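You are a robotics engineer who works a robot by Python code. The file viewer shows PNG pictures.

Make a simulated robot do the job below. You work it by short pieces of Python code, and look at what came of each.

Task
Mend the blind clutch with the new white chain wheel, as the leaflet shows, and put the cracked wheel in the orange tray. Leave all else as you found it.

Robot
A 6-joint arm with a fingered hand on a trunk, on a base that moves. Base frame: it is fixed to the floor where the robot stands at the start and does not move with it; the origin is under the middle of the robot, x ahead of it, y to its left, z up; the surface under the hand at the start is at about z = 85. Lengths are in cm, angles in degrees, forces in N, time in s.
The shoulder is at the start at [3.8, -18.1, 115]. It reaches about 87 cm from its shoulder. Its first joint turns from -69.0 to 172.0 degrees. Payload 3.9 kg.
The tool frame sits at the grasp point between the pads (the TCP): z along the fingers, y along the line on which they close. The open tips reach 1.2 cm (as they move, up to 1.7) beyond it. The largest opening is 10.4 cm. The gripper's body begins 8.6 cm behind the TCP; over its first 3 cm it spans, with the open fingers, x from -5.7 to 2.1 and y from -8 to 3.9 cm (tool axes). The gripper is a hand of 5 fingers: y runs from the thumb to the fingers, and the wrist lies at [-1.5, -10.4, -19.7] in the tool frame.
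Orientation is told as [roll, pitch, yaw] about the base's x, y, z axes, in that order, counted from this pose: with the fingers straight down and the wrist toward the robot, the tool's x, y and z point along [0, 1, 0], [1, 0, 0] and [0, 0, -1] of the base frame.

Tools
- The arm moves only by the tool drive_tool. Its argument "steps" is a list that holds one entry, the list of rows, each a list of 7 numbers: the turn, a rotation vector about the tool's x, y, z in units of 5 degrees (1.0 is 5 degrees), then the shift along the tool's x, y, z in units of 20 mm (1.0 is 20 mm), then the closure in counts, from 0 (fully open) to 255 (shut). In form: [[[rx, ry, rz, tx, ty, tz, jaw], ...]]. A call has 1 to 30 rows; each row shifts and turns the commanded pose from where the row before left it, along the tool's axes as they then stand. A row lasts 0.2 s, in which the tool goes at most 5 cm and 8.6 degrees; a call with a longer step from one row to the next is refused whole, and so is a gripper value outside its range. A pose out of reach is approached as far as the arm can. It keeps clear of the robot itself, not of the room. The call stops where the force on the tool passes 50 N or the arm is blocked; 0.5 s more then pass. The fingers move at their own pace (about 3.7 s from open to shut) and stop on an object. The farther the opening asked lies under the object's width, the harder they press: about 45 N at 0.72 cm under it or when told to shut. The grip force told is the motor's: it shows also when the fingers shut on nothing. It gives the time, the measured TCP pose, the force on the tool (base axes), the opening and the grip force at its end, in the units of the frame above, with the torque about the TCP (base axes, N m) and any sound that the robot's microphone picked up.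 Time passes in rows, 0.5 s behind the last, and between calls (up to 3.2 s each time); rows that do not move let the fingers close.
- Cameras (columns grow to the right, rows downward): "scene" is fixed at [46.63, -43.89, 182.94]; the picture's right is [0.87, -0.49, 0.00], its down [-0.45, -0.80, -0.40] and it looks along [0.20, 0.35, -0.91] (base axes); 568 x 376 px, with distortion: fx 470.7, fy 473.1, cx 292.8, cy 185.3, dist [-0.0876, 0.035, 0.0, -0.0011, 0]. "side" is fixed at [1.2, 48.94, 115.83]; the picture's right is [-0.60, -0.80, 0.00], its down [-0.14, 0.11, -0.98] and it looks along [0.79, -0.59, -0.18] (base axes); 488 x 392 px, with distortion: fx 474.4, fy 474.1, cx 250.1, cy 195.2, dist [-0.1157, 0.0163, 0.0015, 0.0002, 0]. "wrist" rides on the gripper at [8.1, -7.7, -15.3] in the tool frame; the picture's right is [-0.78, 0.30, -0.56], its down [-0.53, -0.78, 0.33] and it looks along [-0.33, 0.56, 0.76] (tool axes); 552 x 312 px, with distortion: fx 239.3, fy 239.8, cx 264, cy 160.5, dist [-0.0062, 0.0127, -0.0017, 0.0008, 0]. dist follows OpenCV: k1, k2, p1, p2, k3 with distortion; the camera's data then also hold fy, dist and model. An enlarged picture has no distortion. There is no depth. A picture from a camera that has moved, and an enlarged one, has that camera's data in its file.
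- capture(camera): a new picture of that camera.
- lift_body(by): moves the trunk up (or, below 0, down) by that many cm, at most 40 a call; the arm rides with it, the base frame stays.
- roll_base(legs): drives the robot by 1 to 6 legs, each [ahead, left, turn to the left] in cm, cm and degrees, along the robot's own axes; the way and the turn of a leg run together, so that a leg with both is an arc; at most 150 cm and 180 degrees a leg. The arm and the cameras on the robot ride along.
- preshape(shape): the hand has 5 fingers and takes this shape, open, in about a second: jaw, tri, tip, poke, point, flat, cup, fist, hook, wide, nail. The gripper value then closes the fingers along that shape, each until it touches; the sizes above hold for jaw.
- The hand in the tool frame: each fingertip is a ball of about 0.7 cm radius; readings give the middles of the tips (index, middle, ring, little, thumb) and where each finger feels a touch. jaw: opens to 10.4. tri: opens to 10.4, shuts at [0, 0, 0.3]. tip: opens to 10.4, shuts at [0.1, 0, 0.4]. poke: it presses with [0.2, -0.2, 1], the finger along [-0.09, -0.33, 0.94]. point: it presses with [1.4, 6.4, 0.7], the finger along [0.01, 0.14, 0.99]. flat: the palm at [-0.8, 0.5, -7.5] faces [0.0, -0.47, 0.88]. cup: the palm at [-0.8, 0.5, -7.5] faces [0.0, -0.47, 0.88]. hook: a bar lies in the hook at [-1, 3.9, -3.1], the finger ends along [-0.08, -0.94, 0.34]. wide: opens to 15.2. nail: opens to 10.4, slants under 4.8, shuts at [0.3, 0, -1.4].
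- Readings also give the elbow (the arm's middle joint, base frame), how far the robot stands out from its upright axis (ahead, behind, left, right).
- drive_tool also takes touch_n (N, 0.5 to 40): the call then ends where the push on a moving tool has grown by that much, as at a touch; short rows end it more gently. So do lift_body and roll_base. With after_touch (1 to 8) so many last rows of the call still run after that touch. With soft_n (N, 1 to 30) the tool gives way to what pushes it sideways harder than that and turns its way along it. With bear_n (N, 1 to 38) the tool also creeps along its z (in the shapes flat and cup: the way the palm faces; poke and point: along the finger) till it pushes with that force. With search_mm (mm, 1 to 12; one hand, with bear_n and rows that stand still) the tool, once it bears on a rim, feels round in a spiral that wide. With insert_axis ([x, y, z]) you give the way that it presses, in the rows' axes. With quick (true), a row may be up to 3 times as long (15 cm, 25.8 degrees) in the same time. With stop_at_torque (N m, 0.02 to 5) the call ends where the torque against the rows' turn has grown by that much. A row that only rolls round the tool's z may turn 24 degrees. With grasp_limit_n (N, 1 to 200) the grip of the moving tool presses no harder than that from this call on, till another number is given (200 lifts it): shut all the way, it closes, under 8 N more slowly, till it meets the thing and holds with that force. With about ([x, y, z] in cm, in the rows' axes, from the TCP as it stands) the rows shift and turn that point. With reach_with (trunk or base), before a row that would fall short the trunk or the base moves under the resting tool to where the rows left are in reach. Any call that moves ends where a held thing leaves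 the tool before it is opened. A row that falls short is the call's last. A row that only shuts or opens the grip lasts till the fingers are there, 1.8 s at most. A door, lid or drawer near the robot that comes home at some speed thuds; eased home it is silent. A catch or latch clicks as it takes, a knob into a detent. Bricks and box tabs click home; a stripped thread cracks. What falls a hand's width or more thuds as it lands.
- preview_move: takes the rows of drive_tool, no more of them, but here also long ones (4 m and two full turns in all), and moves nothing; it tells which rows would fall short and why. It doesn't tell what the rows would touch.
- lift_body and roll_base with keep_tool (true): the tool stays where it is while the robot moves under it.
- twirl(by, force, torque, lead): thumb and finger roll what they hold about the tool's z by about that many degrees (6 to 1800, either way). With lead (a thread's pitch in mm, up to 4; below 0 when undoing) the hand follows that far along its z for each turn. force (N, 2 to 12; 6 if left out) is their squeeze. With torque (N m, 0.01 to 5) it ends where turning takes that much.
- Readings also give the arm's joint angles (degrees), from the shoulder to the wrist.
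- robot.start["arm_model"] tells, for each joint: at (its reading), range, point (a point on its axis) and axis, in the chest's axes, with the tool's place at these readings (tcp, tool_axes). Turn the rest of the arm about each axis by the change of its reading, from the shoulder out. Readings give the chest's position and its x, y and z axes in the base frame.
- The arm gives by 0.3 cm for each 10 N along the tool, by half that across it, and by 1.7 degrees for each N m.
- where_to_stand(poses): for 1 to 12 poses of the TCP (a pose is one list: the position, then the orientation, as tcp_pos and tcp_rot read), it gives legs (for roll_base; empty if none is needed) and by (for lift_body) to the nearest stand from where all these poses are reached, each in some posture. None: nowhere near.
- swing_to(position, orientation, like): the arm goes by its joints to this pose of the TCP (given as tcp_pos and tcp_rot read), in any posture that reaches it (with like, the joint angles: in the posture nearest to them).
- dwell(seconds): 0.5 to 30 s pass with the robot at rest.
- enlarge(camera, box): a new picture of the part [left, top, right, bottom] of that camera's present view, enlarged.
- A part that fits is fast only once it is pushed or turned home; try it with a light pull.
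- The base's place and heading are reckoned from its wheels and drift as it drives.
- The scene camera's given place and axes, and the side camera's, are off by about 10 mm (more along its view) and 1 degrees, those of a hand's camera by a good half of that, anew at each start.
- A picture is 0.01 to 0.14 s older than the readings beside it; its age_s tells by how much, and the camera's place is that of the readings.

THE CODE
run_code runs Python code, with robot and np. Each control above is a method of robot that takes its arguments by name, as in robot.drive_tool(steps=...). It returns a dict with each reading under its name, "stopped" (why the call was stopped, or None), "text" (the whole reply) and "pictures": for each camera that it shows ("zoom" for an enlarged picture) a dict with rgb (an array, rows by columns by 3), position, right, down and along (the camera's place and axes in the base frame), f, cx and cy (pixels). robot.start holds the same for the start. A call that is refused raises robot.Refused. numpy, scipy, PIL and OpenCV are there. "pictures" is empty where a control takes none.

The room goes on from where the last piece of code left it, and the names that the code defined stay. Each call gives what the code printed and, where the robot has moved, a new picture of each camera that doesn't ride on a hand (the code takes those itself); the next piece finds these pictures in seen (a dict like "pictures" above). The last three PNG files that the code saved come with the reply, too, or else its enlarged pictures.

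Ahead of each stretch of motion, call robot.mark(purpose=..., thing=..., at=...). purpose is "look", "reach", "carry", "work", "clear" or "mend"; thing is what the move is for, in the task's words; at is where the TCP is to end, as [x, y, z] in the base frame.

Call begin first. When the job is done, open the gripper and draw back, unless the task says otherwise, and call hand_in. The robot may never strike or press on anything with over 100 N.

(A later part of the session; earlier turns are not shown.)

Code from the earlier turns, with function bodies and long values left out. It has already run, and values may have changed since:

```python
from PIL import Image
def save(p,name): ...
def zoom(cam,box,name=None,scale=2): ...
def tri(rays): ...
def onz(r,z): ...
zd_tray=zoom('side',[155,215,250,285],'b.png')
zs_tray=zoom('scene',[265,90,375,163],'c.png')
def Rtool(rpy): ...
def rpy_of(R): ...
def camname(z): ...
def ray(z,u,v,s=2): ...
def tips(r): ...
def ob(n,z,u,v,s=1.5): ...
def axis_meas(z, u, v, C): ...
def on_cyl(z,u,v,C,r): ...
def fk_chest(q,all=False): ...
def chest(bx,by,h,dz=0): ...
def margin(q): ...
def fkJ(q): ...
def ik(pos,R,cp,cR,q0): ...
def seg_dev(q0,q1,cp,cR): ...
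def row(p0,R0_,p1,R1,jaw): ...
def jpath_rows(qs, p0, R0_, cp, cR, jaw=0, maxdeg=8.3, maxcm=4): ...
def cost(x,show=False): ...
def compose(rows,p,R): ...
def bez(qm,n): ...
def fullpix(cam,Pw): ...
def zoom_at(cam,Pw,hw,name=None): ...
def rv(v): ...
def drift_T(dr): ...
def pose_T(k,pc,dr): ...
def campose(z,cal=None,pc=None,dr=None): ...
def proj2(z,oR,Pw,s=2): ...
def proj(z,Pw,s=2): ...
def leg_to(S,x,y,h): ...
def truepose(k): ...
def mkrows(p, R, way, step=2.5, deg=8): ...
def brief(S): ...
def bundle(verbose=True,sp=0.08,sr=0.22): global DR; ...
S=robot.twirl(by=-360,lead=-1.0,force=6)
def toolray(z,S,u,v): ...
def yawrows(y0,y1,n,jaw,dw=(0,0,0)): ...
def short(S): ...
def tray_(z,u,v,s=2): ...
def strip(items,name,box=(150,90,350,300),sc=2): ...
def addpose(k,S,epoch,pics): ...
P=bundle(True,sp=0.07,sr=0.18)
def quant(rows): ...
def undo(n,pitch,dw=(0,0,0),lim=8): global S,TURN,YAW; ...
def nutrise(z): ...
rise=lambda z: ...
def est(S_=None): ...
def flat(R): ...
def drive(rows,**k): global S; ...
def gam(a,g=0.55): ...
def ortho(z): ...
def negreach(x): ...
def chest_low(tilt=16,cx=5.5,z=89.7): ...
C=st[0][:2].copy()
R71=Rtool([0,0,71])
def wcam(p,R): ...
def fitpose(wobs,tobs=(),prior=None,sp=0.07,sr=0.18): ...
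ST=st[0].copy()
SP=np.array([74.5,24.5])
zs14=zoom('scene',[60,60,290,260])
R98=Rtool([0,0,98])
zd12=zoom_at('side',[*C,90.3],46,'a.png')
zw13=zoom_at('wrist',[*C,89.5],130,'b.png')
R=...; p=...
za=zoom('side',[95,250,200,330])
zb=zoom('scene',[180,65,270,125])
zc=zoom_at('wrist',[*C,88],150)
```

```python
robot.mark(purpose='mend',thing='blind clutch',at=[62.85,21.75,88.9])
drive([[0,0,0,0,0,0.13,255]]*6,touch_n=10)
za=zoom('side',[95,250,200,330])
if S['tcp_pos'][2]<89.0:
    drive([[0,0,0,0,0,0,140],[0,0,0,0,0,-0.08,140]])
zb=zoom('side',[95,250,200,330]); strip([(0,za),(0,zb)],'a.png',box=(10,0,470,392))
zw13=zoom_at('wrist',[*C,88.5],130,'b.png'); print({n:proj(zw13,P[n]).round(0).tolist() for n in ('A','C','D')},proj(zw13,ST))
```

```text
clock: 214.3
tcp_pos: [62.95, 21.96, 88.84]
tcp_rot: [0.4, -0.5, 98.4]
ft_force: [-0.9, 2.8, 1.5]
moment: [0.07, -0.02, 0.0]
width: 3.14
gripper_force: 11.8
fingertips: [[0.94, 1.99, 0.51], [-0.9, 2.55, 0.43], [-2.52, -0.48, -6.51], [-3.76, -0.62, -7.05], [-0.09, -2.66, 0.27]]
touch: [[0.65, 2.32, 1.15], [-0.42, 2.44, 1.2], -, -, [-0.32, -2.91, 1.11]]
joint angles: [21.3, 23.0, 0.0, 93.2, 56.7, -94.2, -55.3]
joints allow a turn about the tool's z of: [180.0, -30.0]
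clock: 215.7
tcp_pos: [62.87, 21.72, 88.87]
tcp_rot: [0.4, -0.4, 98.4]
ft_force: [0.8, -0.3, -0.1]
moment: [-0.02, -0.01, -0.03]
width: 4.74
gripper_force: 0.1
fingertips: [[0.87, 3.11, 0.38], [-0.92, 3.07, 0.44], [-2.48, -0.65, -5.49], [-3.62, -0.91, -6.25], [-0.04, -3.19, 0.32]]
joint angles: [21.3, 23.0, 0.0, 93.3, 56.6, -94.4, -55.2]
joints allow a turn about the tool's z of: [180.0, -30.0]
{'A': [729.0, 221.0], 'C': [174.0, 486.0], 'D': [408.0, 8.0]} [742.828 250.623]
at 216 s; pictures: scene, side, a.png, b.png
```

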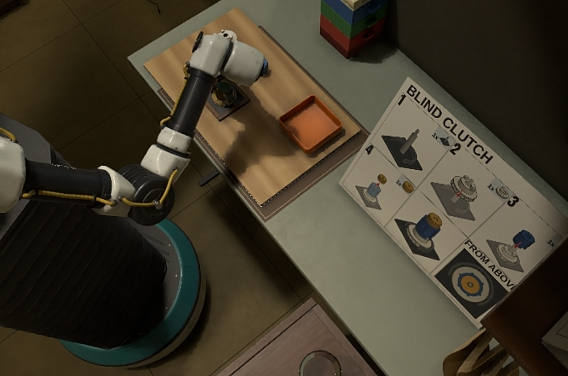

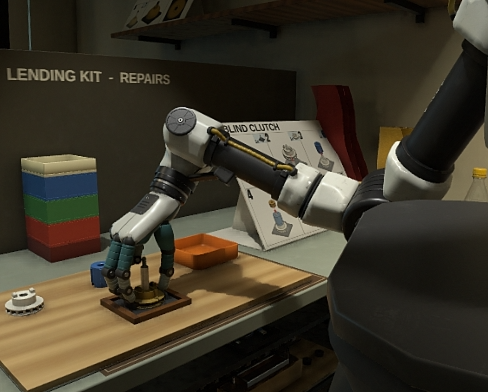

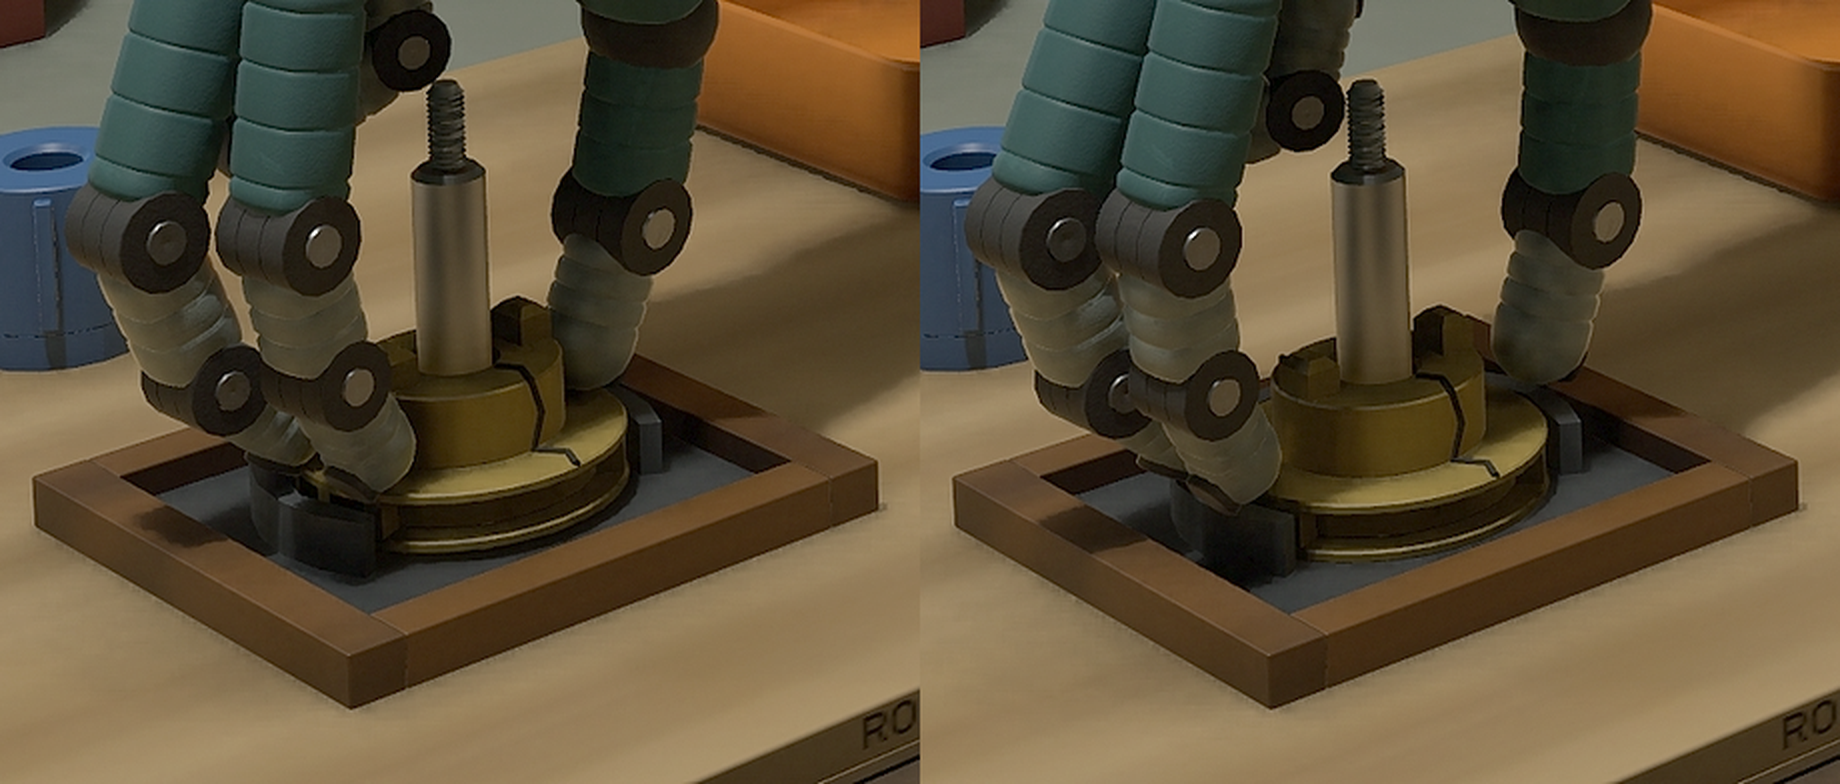

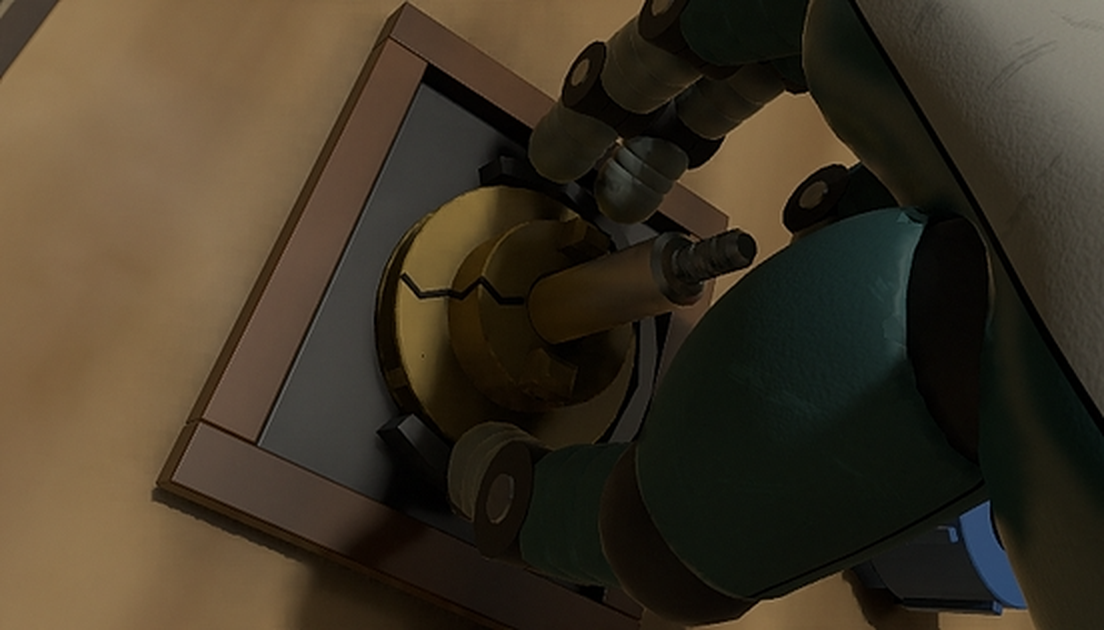

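```python
p,R=fitpose([(zw13,P['A'],729,217),(zw13,P['C'],169,483),(zw13,P['D'],406,3),(zw13,ST,743,247)])
robot.mark(purpose='reach',thing='cracked wheel',at=[62.95,21.75,88.9])
drive(mkrows(p,R,[(np.array([*C,88.9])+R98@[0,0.05,0],R98,140)])+[[0,0,0,0,0,0,255],[0,0,0,0,0,0,255]],grasp_limit_n=9)
g1=zoom_at('side',[*C,89.3],46,'a.png')
zw14=zoom_at('wrist',[*C,89.5],90,'b.png')
```

```text
pose [63.062 21.805 88.824] [ 0.282 -0.24  98.194] corr [ 0.072  0.029 -0.068 -0.105 -0.108 -0.046] res [-0.   0.7  0.5 -0.1 -0.   0.4 -0.4 -0.5]
clock: 217.7
tcp_pos: [62.91, 21.65, 89.04]
tcp_rot: [-0.1, -0.1, 97.9]
ft_force: [0.2, 0.4, -0.8]
mean force: [0.06, -0.25, 0.07]
moment: [-0.01, -0.02, -0.03]
width: 2.74
gripper_force: 8.9
fingertips: [[0.74, 1.92, 0.38], [-1.0, 2.05, 0.45], [-2.49, -0.54, -6.35], [-3.58, -0.66, -6.78], [0.03, -2.15, 0.39]]
touch: [[0.66, 1.4, 0.37], [-0.85, 1.51, 0.49], -, -, [-0.11, -1.75, 0.33]]
joint angles: [21.0, 23.0, 0.0, 93.9, 56.1, -94.2, -54.7]
joints allow a turn about the tool's z of: [180.0, -30.0]
at 218 s; pictures: scene, side, a.png, b.png
```

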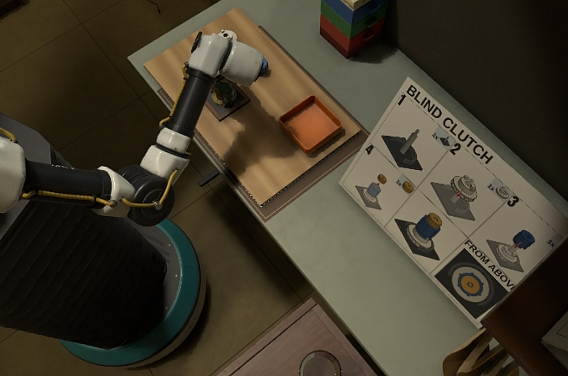

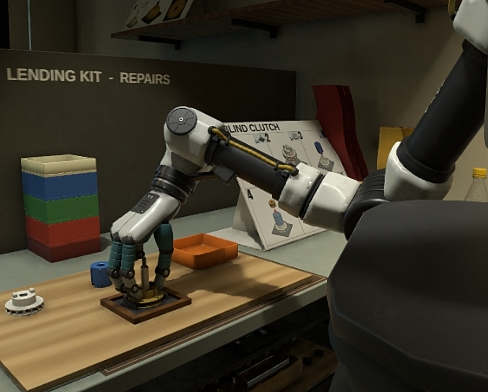

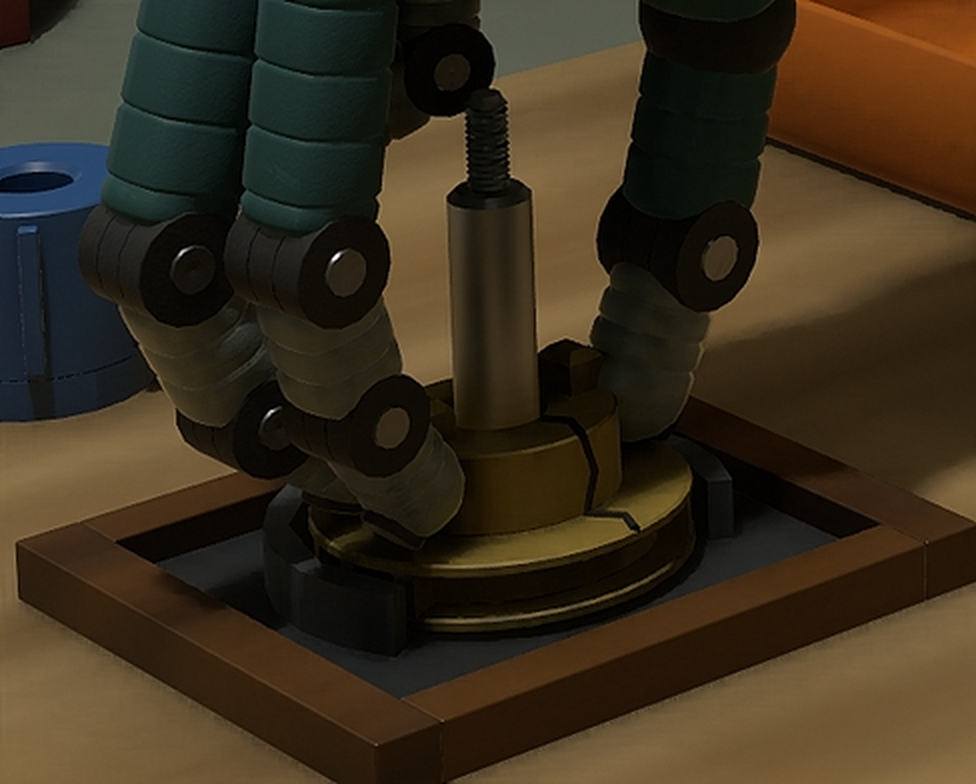

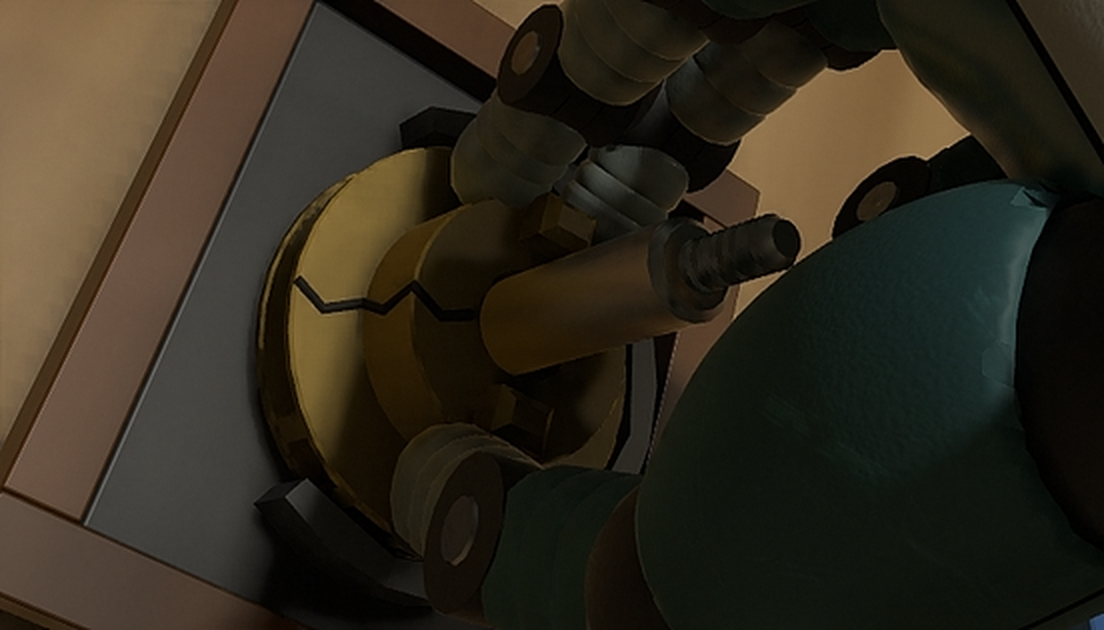

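```python
robot.mark(purpose='carry',thing='cracked wheel',at=[77.0,3.9,88.6])
def plate_diff(z,zref,box=(140,300,210,345)):
    a=z['rgb'][box[1]:box[3],box[0]:box[2]].astype(float).mean(2); b=zref['rgb'][box[1]:box[3],box[0]:box[2]].astype(float).mean(2)
    return np.corrcoef(a.ravel(),b.ravel())[0,1]
drive([[0,0,0,0,0,-0.1,255]]*6,touch_n=2)
g2=zoom_at('side',[*C,89.3],46,'a.png'); print(plate_diff(g2,g1))
```

```text
clock: 219.4
tcp_pos: [62.83, 21.75, 90.21]
tcp_rot: [-0.2, -0.1, 97.9]
ft_force: [0.1, 0.6, -0.7]
moment: [0.01, 0.01, 0.04]
width: 2.74
gripper_force: 8.5
fingertips: [[0.74, 1.92, 0.38], [-1.0, 2.05, 0.45], [-2.47, -0.54, -6.54], [-3.65, -0.6, -6.97], [0.04, -2.32, 0.24]]
touch: [[0.71, 1.33, 0.38], [-0.78, 1.46, 0.35], -, -, [-0.04, -1.64, 0.37]]
joint angles: [21.5, 23.5, 0.0, 95.5, 56.7, -95.4, -53.2]
joints allow a turn about the tool's z of: [180.0, -30.0]
0.9717134294436379
at 219 s; pictures: scene, side, a.png
```

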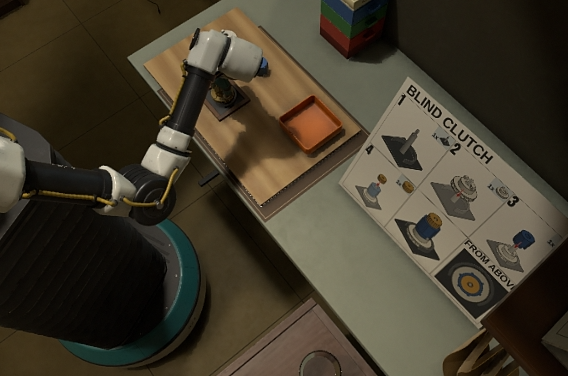

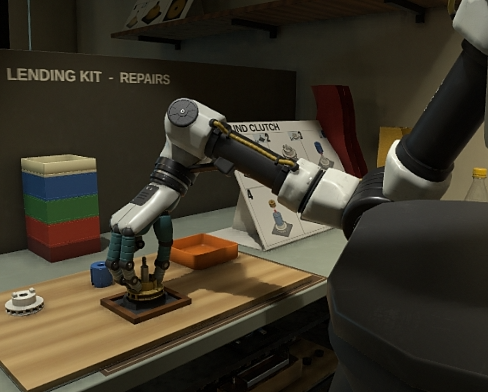

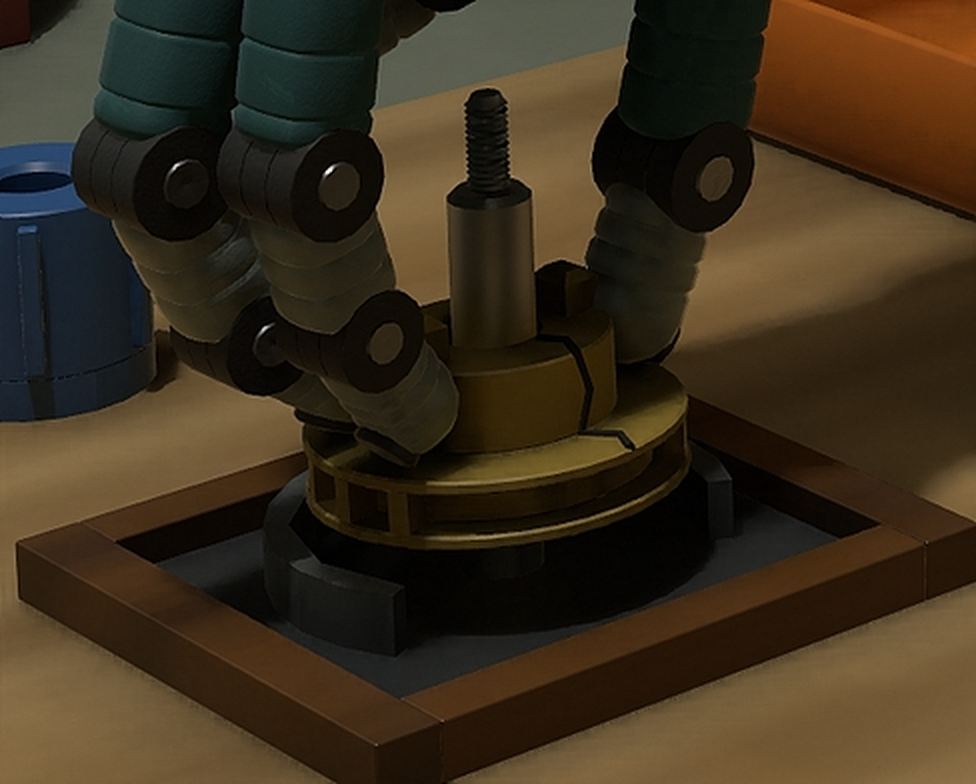

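```python
drive([[0,0,0,0,0,-0.17,255]]*15,touch_n=2)
g2=zoom_at('side',[*C,92],52,'a.png')
zw15=zoom_at('wrist',[*C,94.5],90,'b.png')
```

```text
clock: 222.9
tcp_pos: [62.94, 21.74, 95.41]
tcp_rot: [-0.1, -0.2, 97.9]
ft_force: [1.4, 0.1, 0.0]
moment: [-0.02, 0.01, -0.05]
width: 2.72
gripper_force: 8.9
fingertips: [[0.74, 1.92, 0.38], [-1.0, 2.05, 0.45], [-2.44, -0.43, -6.49], [-3.65, -0.6, -6.97], [-0.03, -2.33, 0.3]]
touch: [[0.7, 1.36, 0.37], [-0.77, 1.49, 0.37], -, -, [-0.15, -1.72, 0.31]]
joint angles: [24.3, 26.0, 0.0, 100.7, 60.2, -100.1, -46.9]
joints allow a turn about the tool's z of: [160.0, -20.0]
at 223 s; pictures: scene, side, a.png, b.png
```

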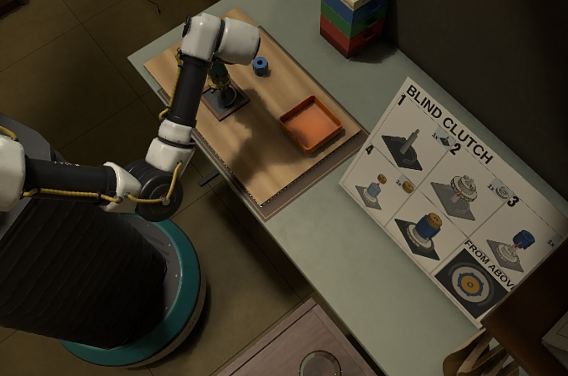

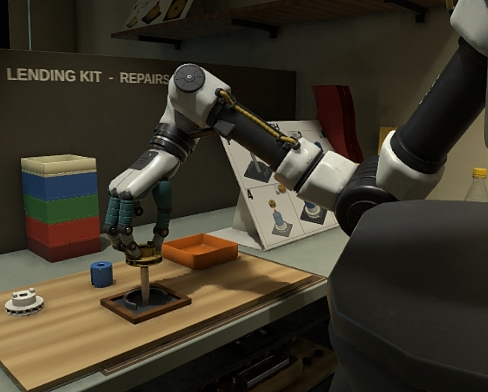

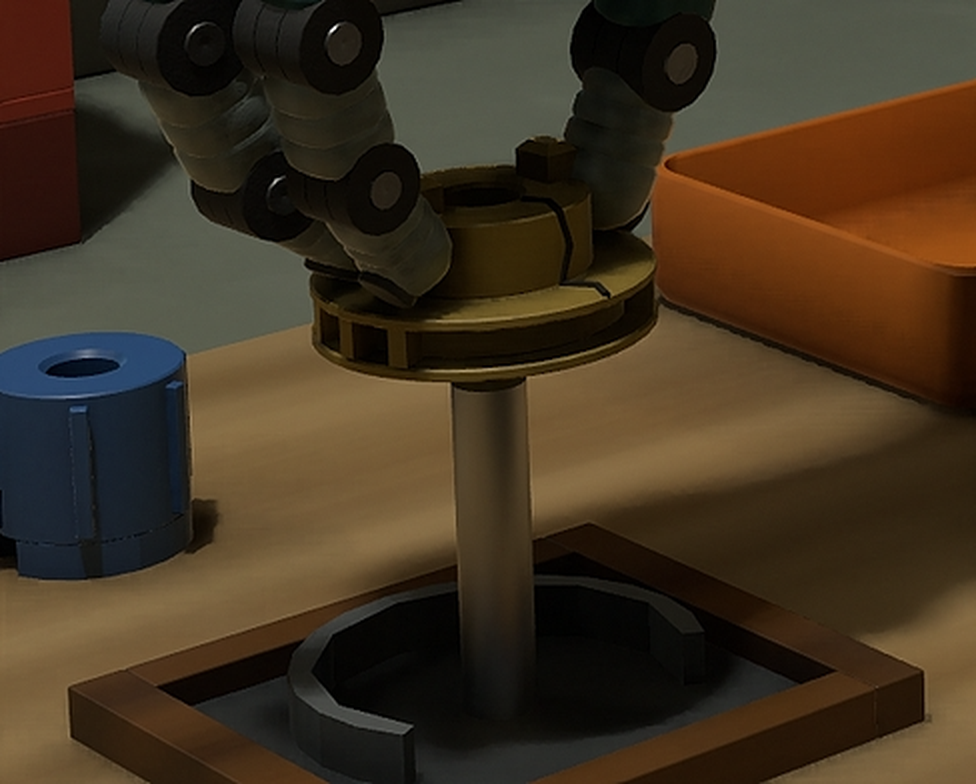

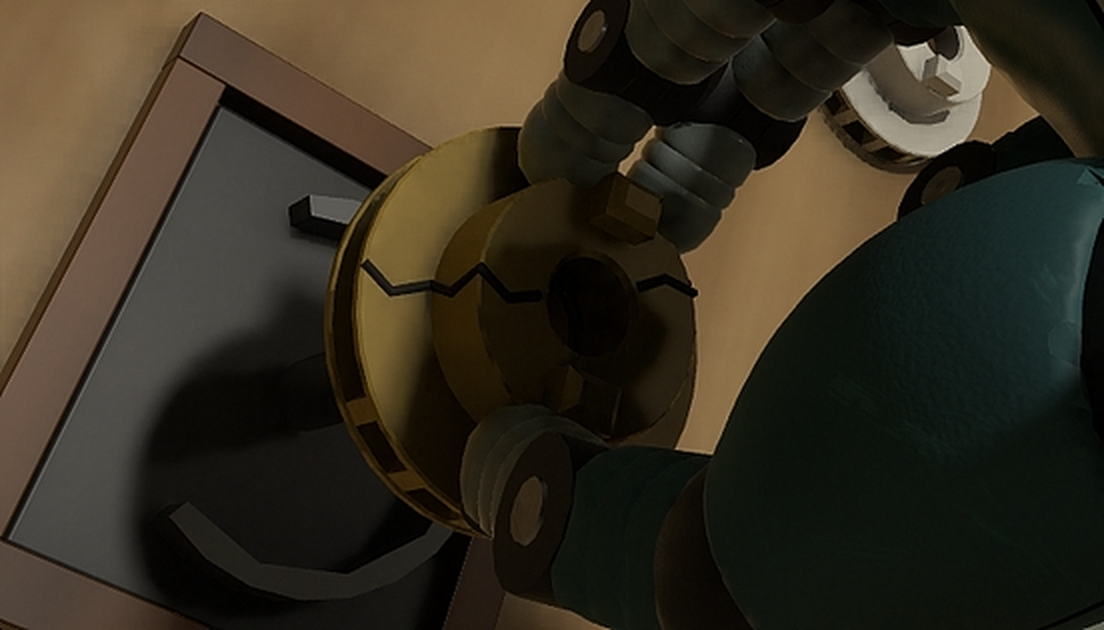

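```python
TC=np.mean([tri([ray(zs_tray,437,610),ray(zd_tray,847,323)])[0],tri([ray(zs_tray,148,303),ray(zd_tray,428,447)])[0],tri([ray(zs_tray,493,55),ray(zd_tray,80,323)])[0],tri([ray(zs_tray,790,349),ray(zd_tray,493,221)])[0]],0); print(TC)
p,R=est(); R=Rtool([-0.05,-0.1,97.9]); R54=Rtool([0,0,54]); T2=TC[:2]
rows=mkrows(p,R,[(p+[0,0,1.4],None,255,0.5),(p+[0.45,-0.55,1.7],Rtool([0,0,96]),255,0.8),(p+[2.2,-2.6,1.5],Rtool([0,0,88]),255,1.4),([72,10.4,94.8],Rtool([0,0,64]),255,1.7),([*(T2+[-0.8,1.0]),92.7],R54,255,1.6),([*T2,91.5],R54,255,1.0),([*T2,89.4],R54,255,0.8)])
pv=robot.preview_move(steps=[quant(rows)])['text']; print(len(rows),pv)
if pv.startswith('every'):
    drive(rows)
    if not S['stopped']:
        drive([[0,0,0,0,0,0.08,255]]*8,touch_n=2)
g3=zoom_at('side',[*T2,89],48,'a.png')
zw15=zoom_at('wrist',[*T2,87.5],120,'b.png')
zs15=zoom('scene',[185,20,305,125],'c.png')
```

```text
[77.12   3.755 89.128]
23 every row is in reach
fingertips at the last pose, as now bent (base frame): [[77.5, 5.7, 89.0], [78.9, 4.8, 89.0], [78.8, 1.9, 95.9], [79.7, 1.0, 96.4], [75.8, 1.8, 89.1]]
clock: 228.5
tcp_pos: [77.07, 3.62, 89.39]
tcp_rot: [0.1, 0.0, 54.4]
ft_force: [-0.5, 1.0, 1.1]
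moment: [-0.01, 0.0, 0.0]
width: 2.76
gripper_force: 8.6
fingertips: [[0.74, 1.92, 0.38], [-0.9, 2.04, 0.29], [-2.44, -0.43, -6.49], [-3.65, -0.6, -6.97], [-0.1, -2.31, 0.3]]
touch: [[0.64, 1.38, 0.42], [-0.8, 1.48, 0.27], -, -, [-0.08, -1.73, 0.28]]
joint angles: [20.4, 44.8, 0.0, 76.2, 61.6, -68.0, -33.1]
joints allow a turn about the tool's z of: [160.0, -40.0]
clock: 230.2
tcp_pos: [77.05, 3.57, 88.85]
tcp_rot: [0.1, -0.1, 54.4]
ft_force: [0.0, -0.6, 2.3]
moment: [0.01, -0.01, -0.02]
width: 2.7
gripper_force: 9.0
fingertips: [[0.94, 1.91, 0.4], [-0.9, 2.04, 0.29], [-2.44, -0.43, -6.49], [-3.65, -0.6, -6.97], [-0.1, -2.25, 0.26]]
touch: [[0.63, 1.43, 0.46], [-0.81, 1.45, 0.34], -, -, [-0.08, -1.64, 0.27]]
joint angles: [20.7, 44.1, 0.0, 75.1, 61.3, -67.7, -33.9]
joints allow a turn about the tool's z of: [160.0, -40.0]
stopped in row 6: the force on the tool changed by as much as was asked; the commanded pose now lies on the row's line, as far along as the tool got
at 230 s; pictures: scene, side, a.png, b.png, c.png
```

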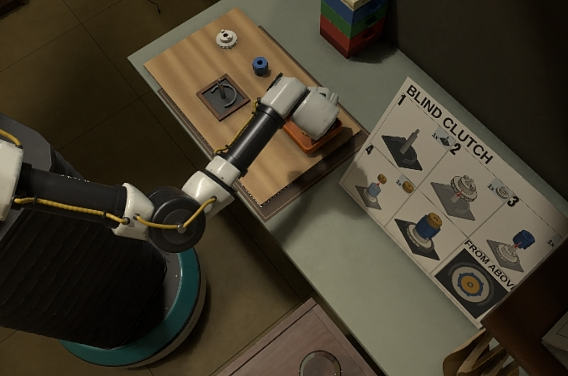

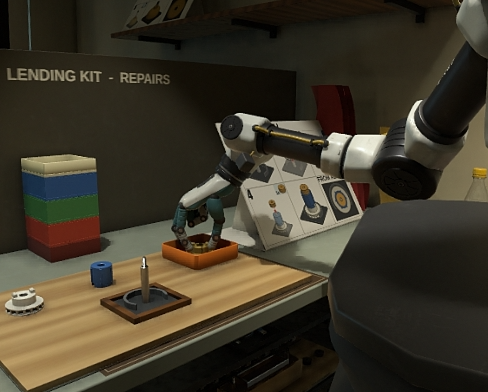

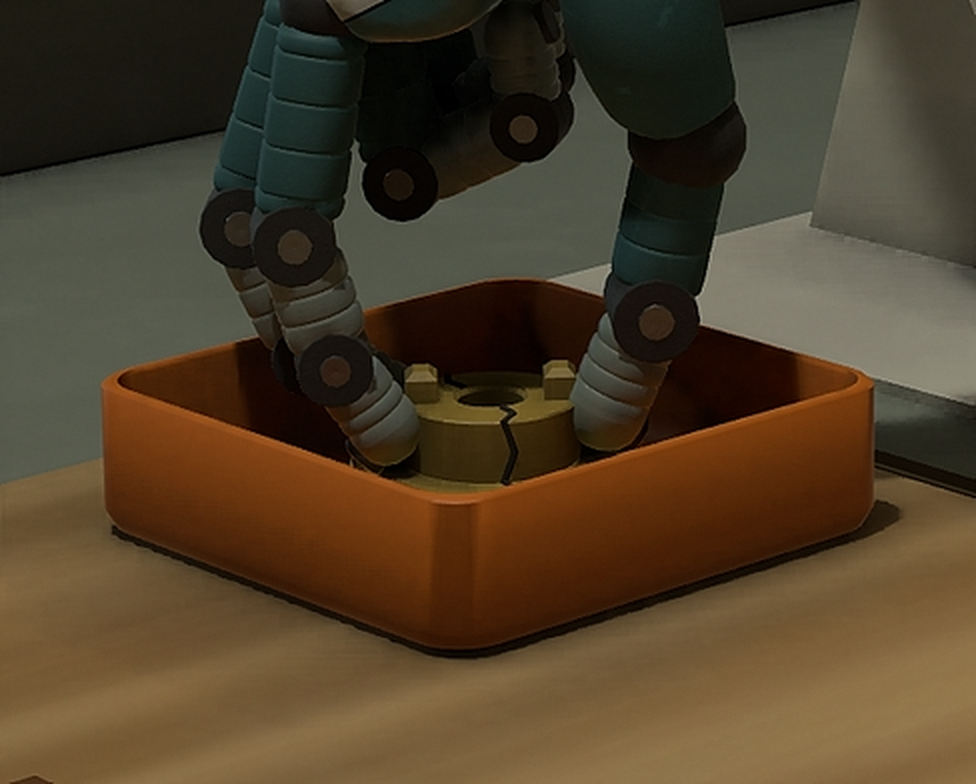

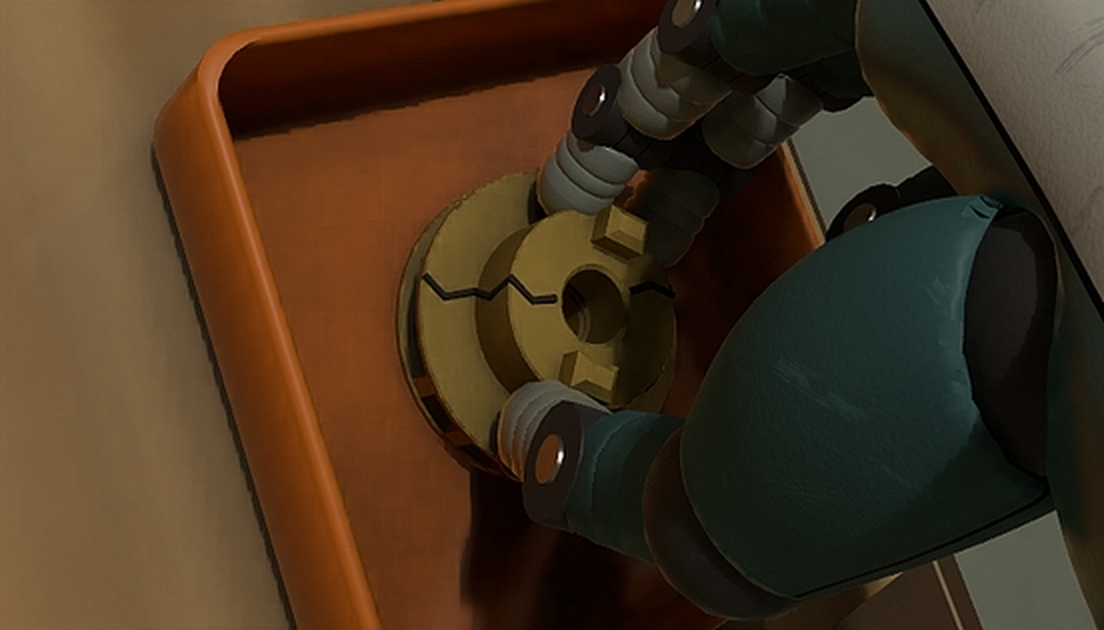

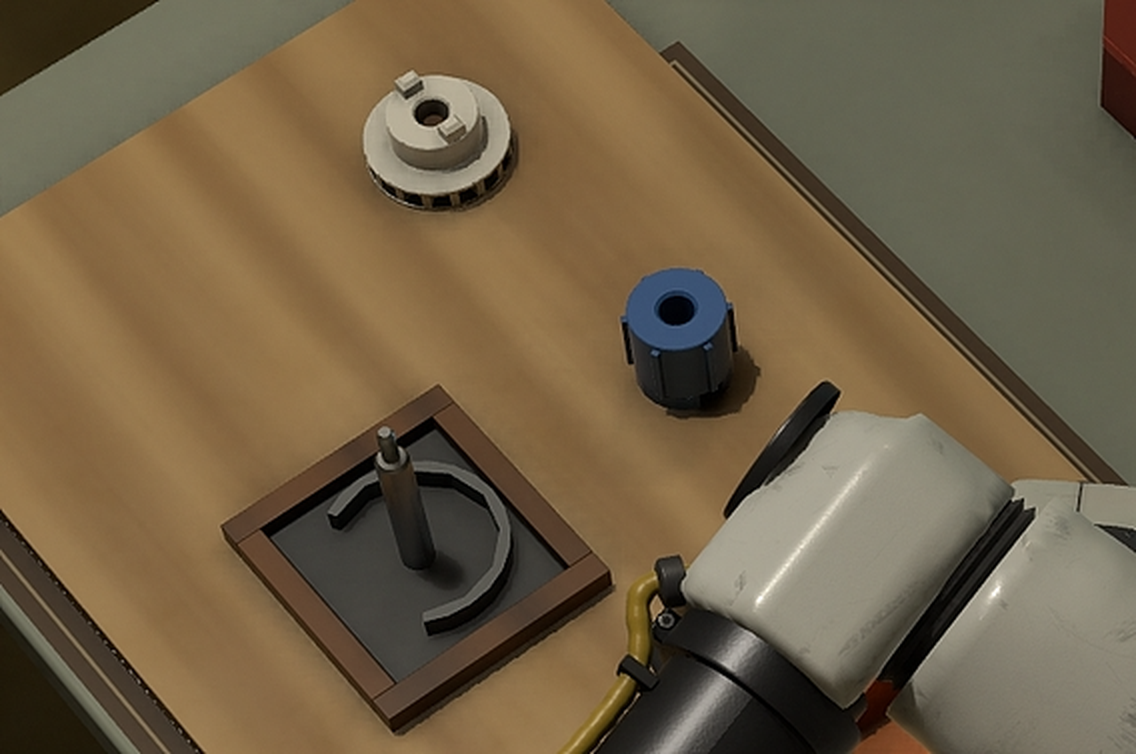

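```python
zs_post=zoom('scene',[178,58,268,118]); zd_post=zoom_at('side',[*C,91],41)
zs_slv=zoom('scene',[215,35,305,95]); zd_slv=zoom_at('side',[*SP,88],41)
def sidebyside(a,b,name,ba,bb):
    A=a['rgb'][ba[1]:ba[3],ba[0]:ba[2]];B=b['rgb'][bb[1]:bb[3],bb[0]:bb[2]]; im=gam(np.hstack([A,B]),0.75)
    Image.fromarray(im).resize((im.shape[1]*2,im.shape[0]*2),Image.LANCZOS).save(name)
sidebyside(zs_post,zd_post,'c.png',(0,0,400,370),(0,0,400,370)); print(proj(zs_post,ST),proj(zd_post,ST)+[800,0])
W=P['wh'][:2].copy(); ZW=P['wh'][2]; R99=Rtool([0,0,99])
p,R=est(); R=Rtool([0.05,0,54.2])
r1=[[0,0,0,0,0,0,140]]+mkrows(p,R,[(p+[0,0,2.6],None,140,0.9)])
r2=mkrows(p+[0,0,2.6],R,[([76.8,6,92.8],Rtool([0,0,58]),140,2.8),([73,31,92.8],Rtool([0,0,94]),140,3.3),([*W,91.3],R99,140,1.8),([*W,90.5],R99,140,0.8)])
pv=robot.preview_move(steps=[quant(r1+r2+[[0,0,0,0,0,1,140]])])['text']; print(pv)
if pv.startswith('every'):
    robot.mark(purpose='clear',thing='cracked wheel',at=[77.0,3.7,91.5]); drive(r1)
    robot.mark(purpose='reach',thing='new white chain wheel',at=[71.55,37.35,88.5]); drive(r2)
    zd12=zoom_at('side',[*W,89],44,'a.png')
    zw13=zoom_at('wrist',[*W,88.3],90,'b.png'); print(proj(zw13,P['wh']),proj(zd12,P['wh']))
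```

```text
[516.611 278.804] [1285.213  188.71 ]
every row is in reach
fingertips at the last pose, as now bent (base frame): [[70.5, 39.2, 88.1], [72.2, 39.6, 88.2], [74.2, 37.4, 95.0], [75.4, 37.4, 95.5], [72.1, 35.3, 88.2]]
clock: 232.3
tcp_pos: [76.9, 3.68, 91.41]
tcp_rot: [0.0, 0.0, 54.4]
ft_force: [0.1, -0.2, 0.5]
moment: [0.0, -0.01, 0.03]
width: 4.65
gripper_force: 0.0
fingertips: [[0.91, 3.09, 0.4], [-0.9, 3.04, 0.47], [-2.48, -0.74, -5.58], [-3.72, -0.77, -6.19], [-0.03, -3.16, 0.29]]
joint angles: [20.4, 46.5, 0.0, 79.0, 62.4, -69.6, -30.7]
joints allow a turn about the tool's z of: [160.0, -40.0]
clock: 235.7
tcp_pos: [71.64, 37.45, 90.31]
tcp_rot: [0.0, 0.0, 98.7]
ft_force: [0.0, 0.5, -0.1]
moment: [0.0, 0.0, -0.02]
width: 4.64
gripper_force: 0.0
fingertips: [[0.91, 3.09, 0.4], [-0.9, 3.04, 0.47], [-2.48, -0.74, -5.58], [-3.72, -0.77, -6.19], [-0.03, -3.16, 0.29]]
joint angles: [58.5, 4.9, 0.0, 36.4, 37.4, -81.3, -70.8]
joints allow a turn about the tool's z of: [140.0, 0.0]
[550.586 313.322] [272.498 433.21 ]
at 236 s; pictures: scene, side, c.png, a.png, b.png
```

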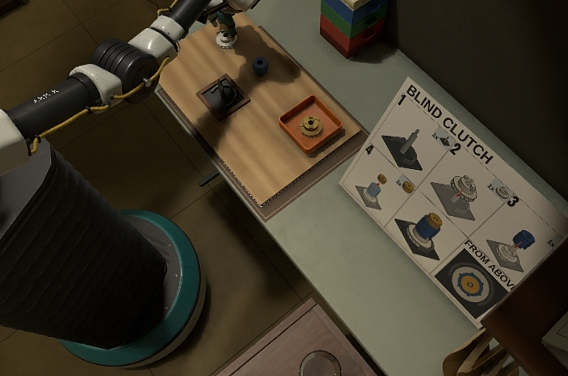

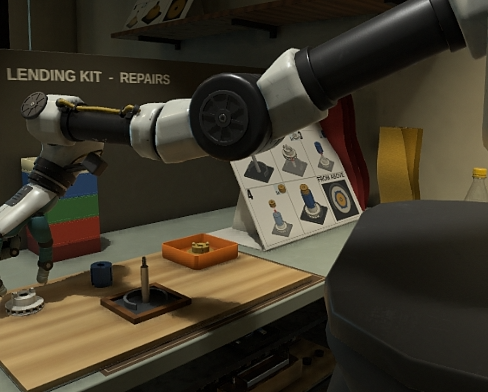

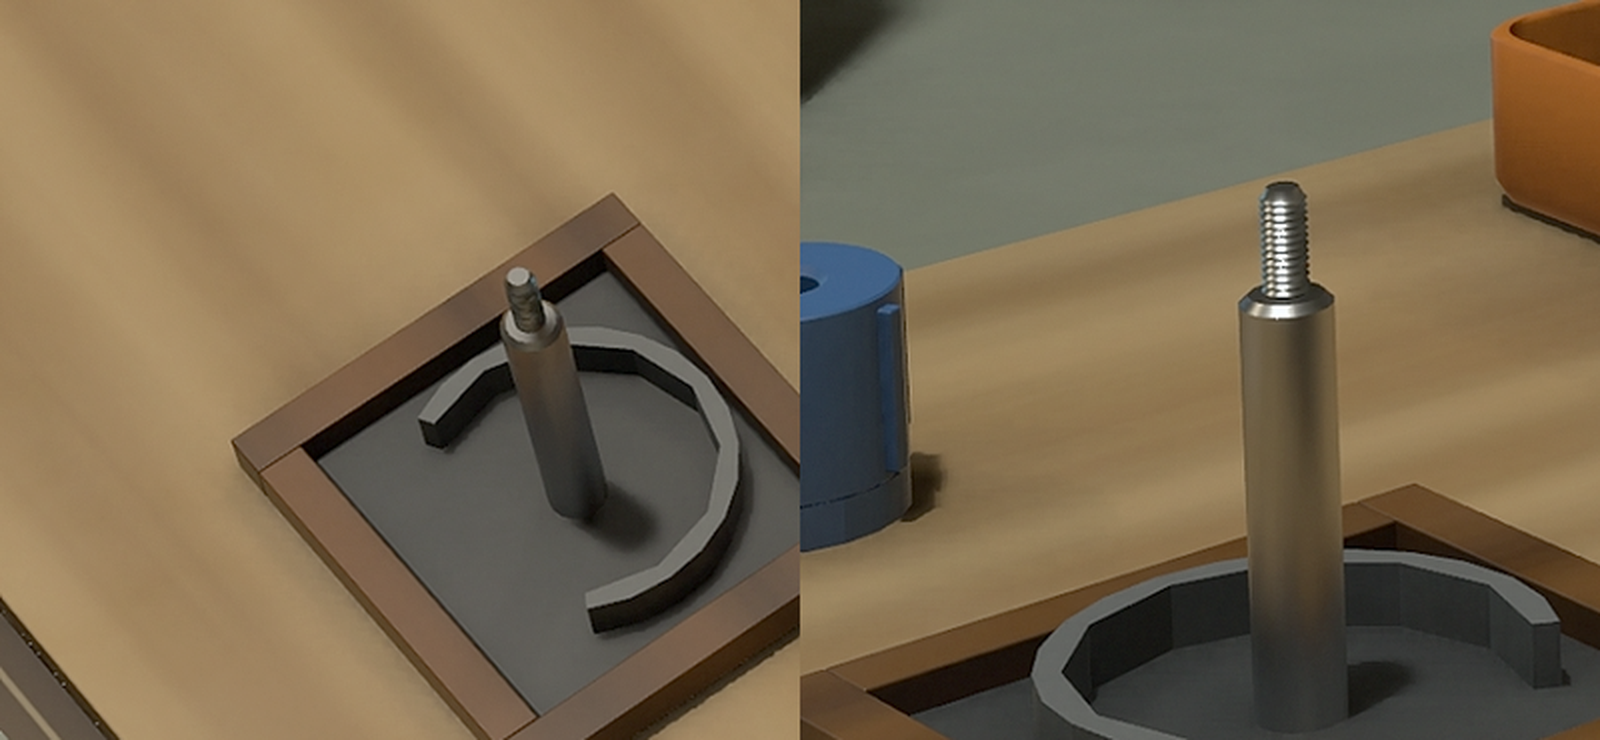

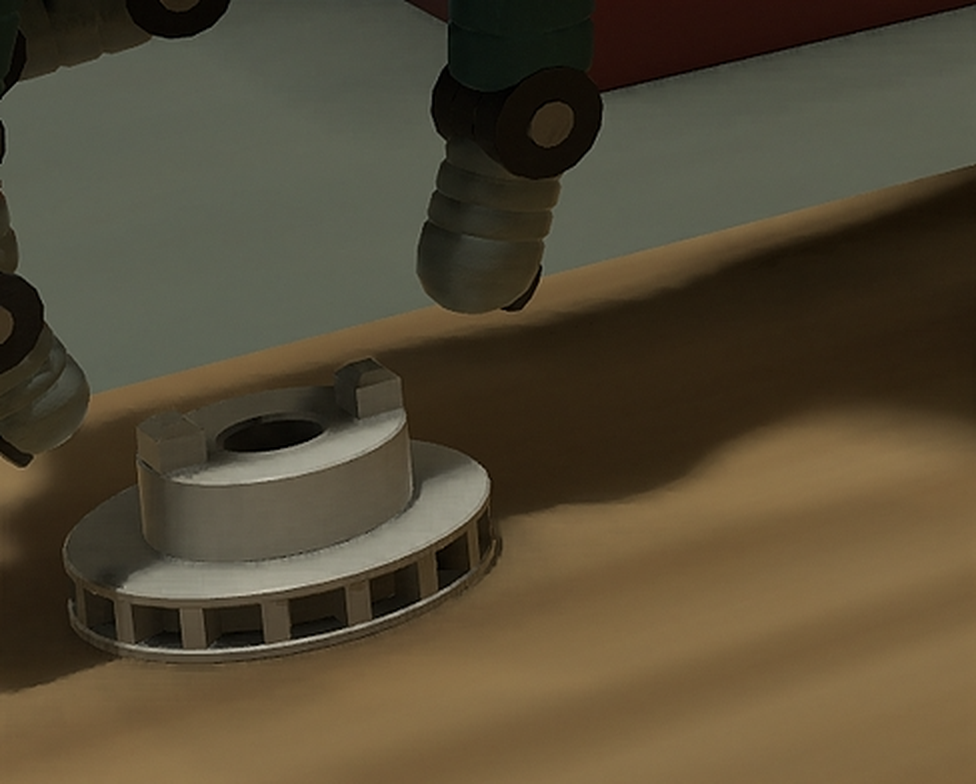

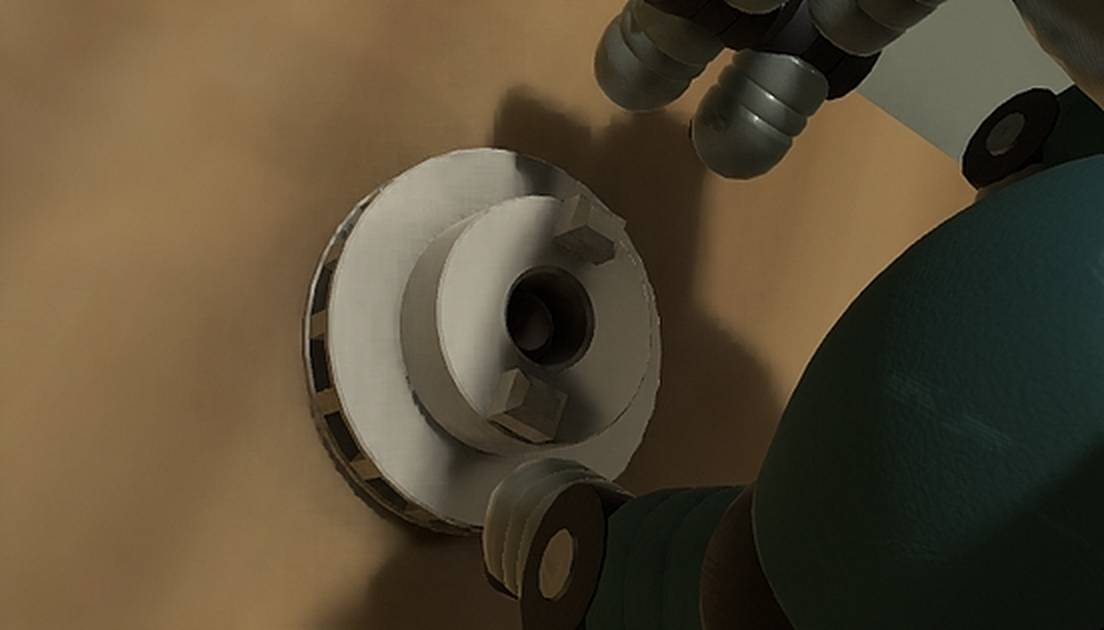

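```python
ST=tri([ray(zs_post,519,275),ray(zd_post,483,187)])[0]; C=ST[:2].copy(); print('stud',ST)
p,R=fitpose([(zw13,P['wh'],549,317)],[(zd12,[0,-3.17,0.29],473,259),(zd12,[0.88,3.06,0.42],36,398)])
drive(mkrows(p,R,[(np.array([*W,ZW+0.19])+R99@[0,0.05,0],R99,140,0.5)])+[[0,0,0,0,0,0,140],[0,0,0,0,0,0,255],[0,0,0,0,0,0,255]],grasp_limit_n=9)
g1=zoom_at('side',[*W,89],44)
ok=all(t is not None and t!='-' and t[2]<0.75 for t in [S['touch'][i] for i in (0,1,4)]); print(ok)
if ok:
    robot.mark(purpose='carry',thing='new white chain wheel',at=[62.95,21.75,88.9])
    drive([[0,0,0,0,0,-0.12,255]]*6,touch_n=3)
g2=zoom_at('side',[*W,89],44); strip([(0,g1),(0,g2)],'a.png',box=(0,20,330,392))
zw14=zoom_at('wrist',np.array(S['tcp_pos'])+[0,0,-0.8],90,'b.png')
```

```text
stud [63.167 21.739 93.615]
pose [71.855 37.528 90.343] [ 0.132 -0.013 98.603] corr [0.001 0.051 0.038 0.033 0.022 0.018] res [-0.2 -0.   1.5 -0.4 -0.5  1. ]
clock: 239.5
tcp_pos: [71.54, 37.43, 88.73]
tcp_rot: [-0.1, 0.1, 99.1]
ft_force: [-0.5, 0.4, 0.4]
mean force: [0.03, 0.0, 0.16]
moment: [0.01, 0.01, -0.03]
width: 2.62
gripper_force: 5.7
fingertips: [[0.89, 1.95, 0.48], [-0.86, 2.01, 0.24], [-2.44, -0.51, -6.52], [-3.67, -0.67, -7.05], [-0.01, -2.34, 0.27]]
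touch: [[0.79, 1.45, 0.36], [-0.66, 1.45, 0.39], -, -, [0.13, -1.66, 0.24]]
joint angles: [59.6, 4.8, 0.0, 31.0, 37.5, -78.0, -73.9]
joints allow a turn about the tool's z of: [140.0, 0.0]
True
clock: 241.1
tcp_pos: [71.46, 37.37, 90.18]
tcp_rot: [-0.1, 0.2, 99.1]
ft_force: [0.4, -0.5, -0.3]
moment: [0.0, -0.02, 0.0]
width: 2.62
gripper_force: 6.7
fingertips: [[0.89, 1.95, 0.48], [-0.92, 1.91, 0.26], [-2.44, -0.51, -6.52], [-3.67, -0.67, -7.05], [0.14, -2.32, 0.3]]
touch: [[0.76, 1.47, 0.4], [-0.74, 1.42, 0.28], -, -, [0.16, -1.68, 0.28]]
joint angles: [57.8, 4.9, 0.0, 37.2, 37.2, -81.5, -71.2]
joints allow a turn about the tool's z of: [140.0, 0.0]
at 241 s; pictures: scene, side, a.png, b.png
```

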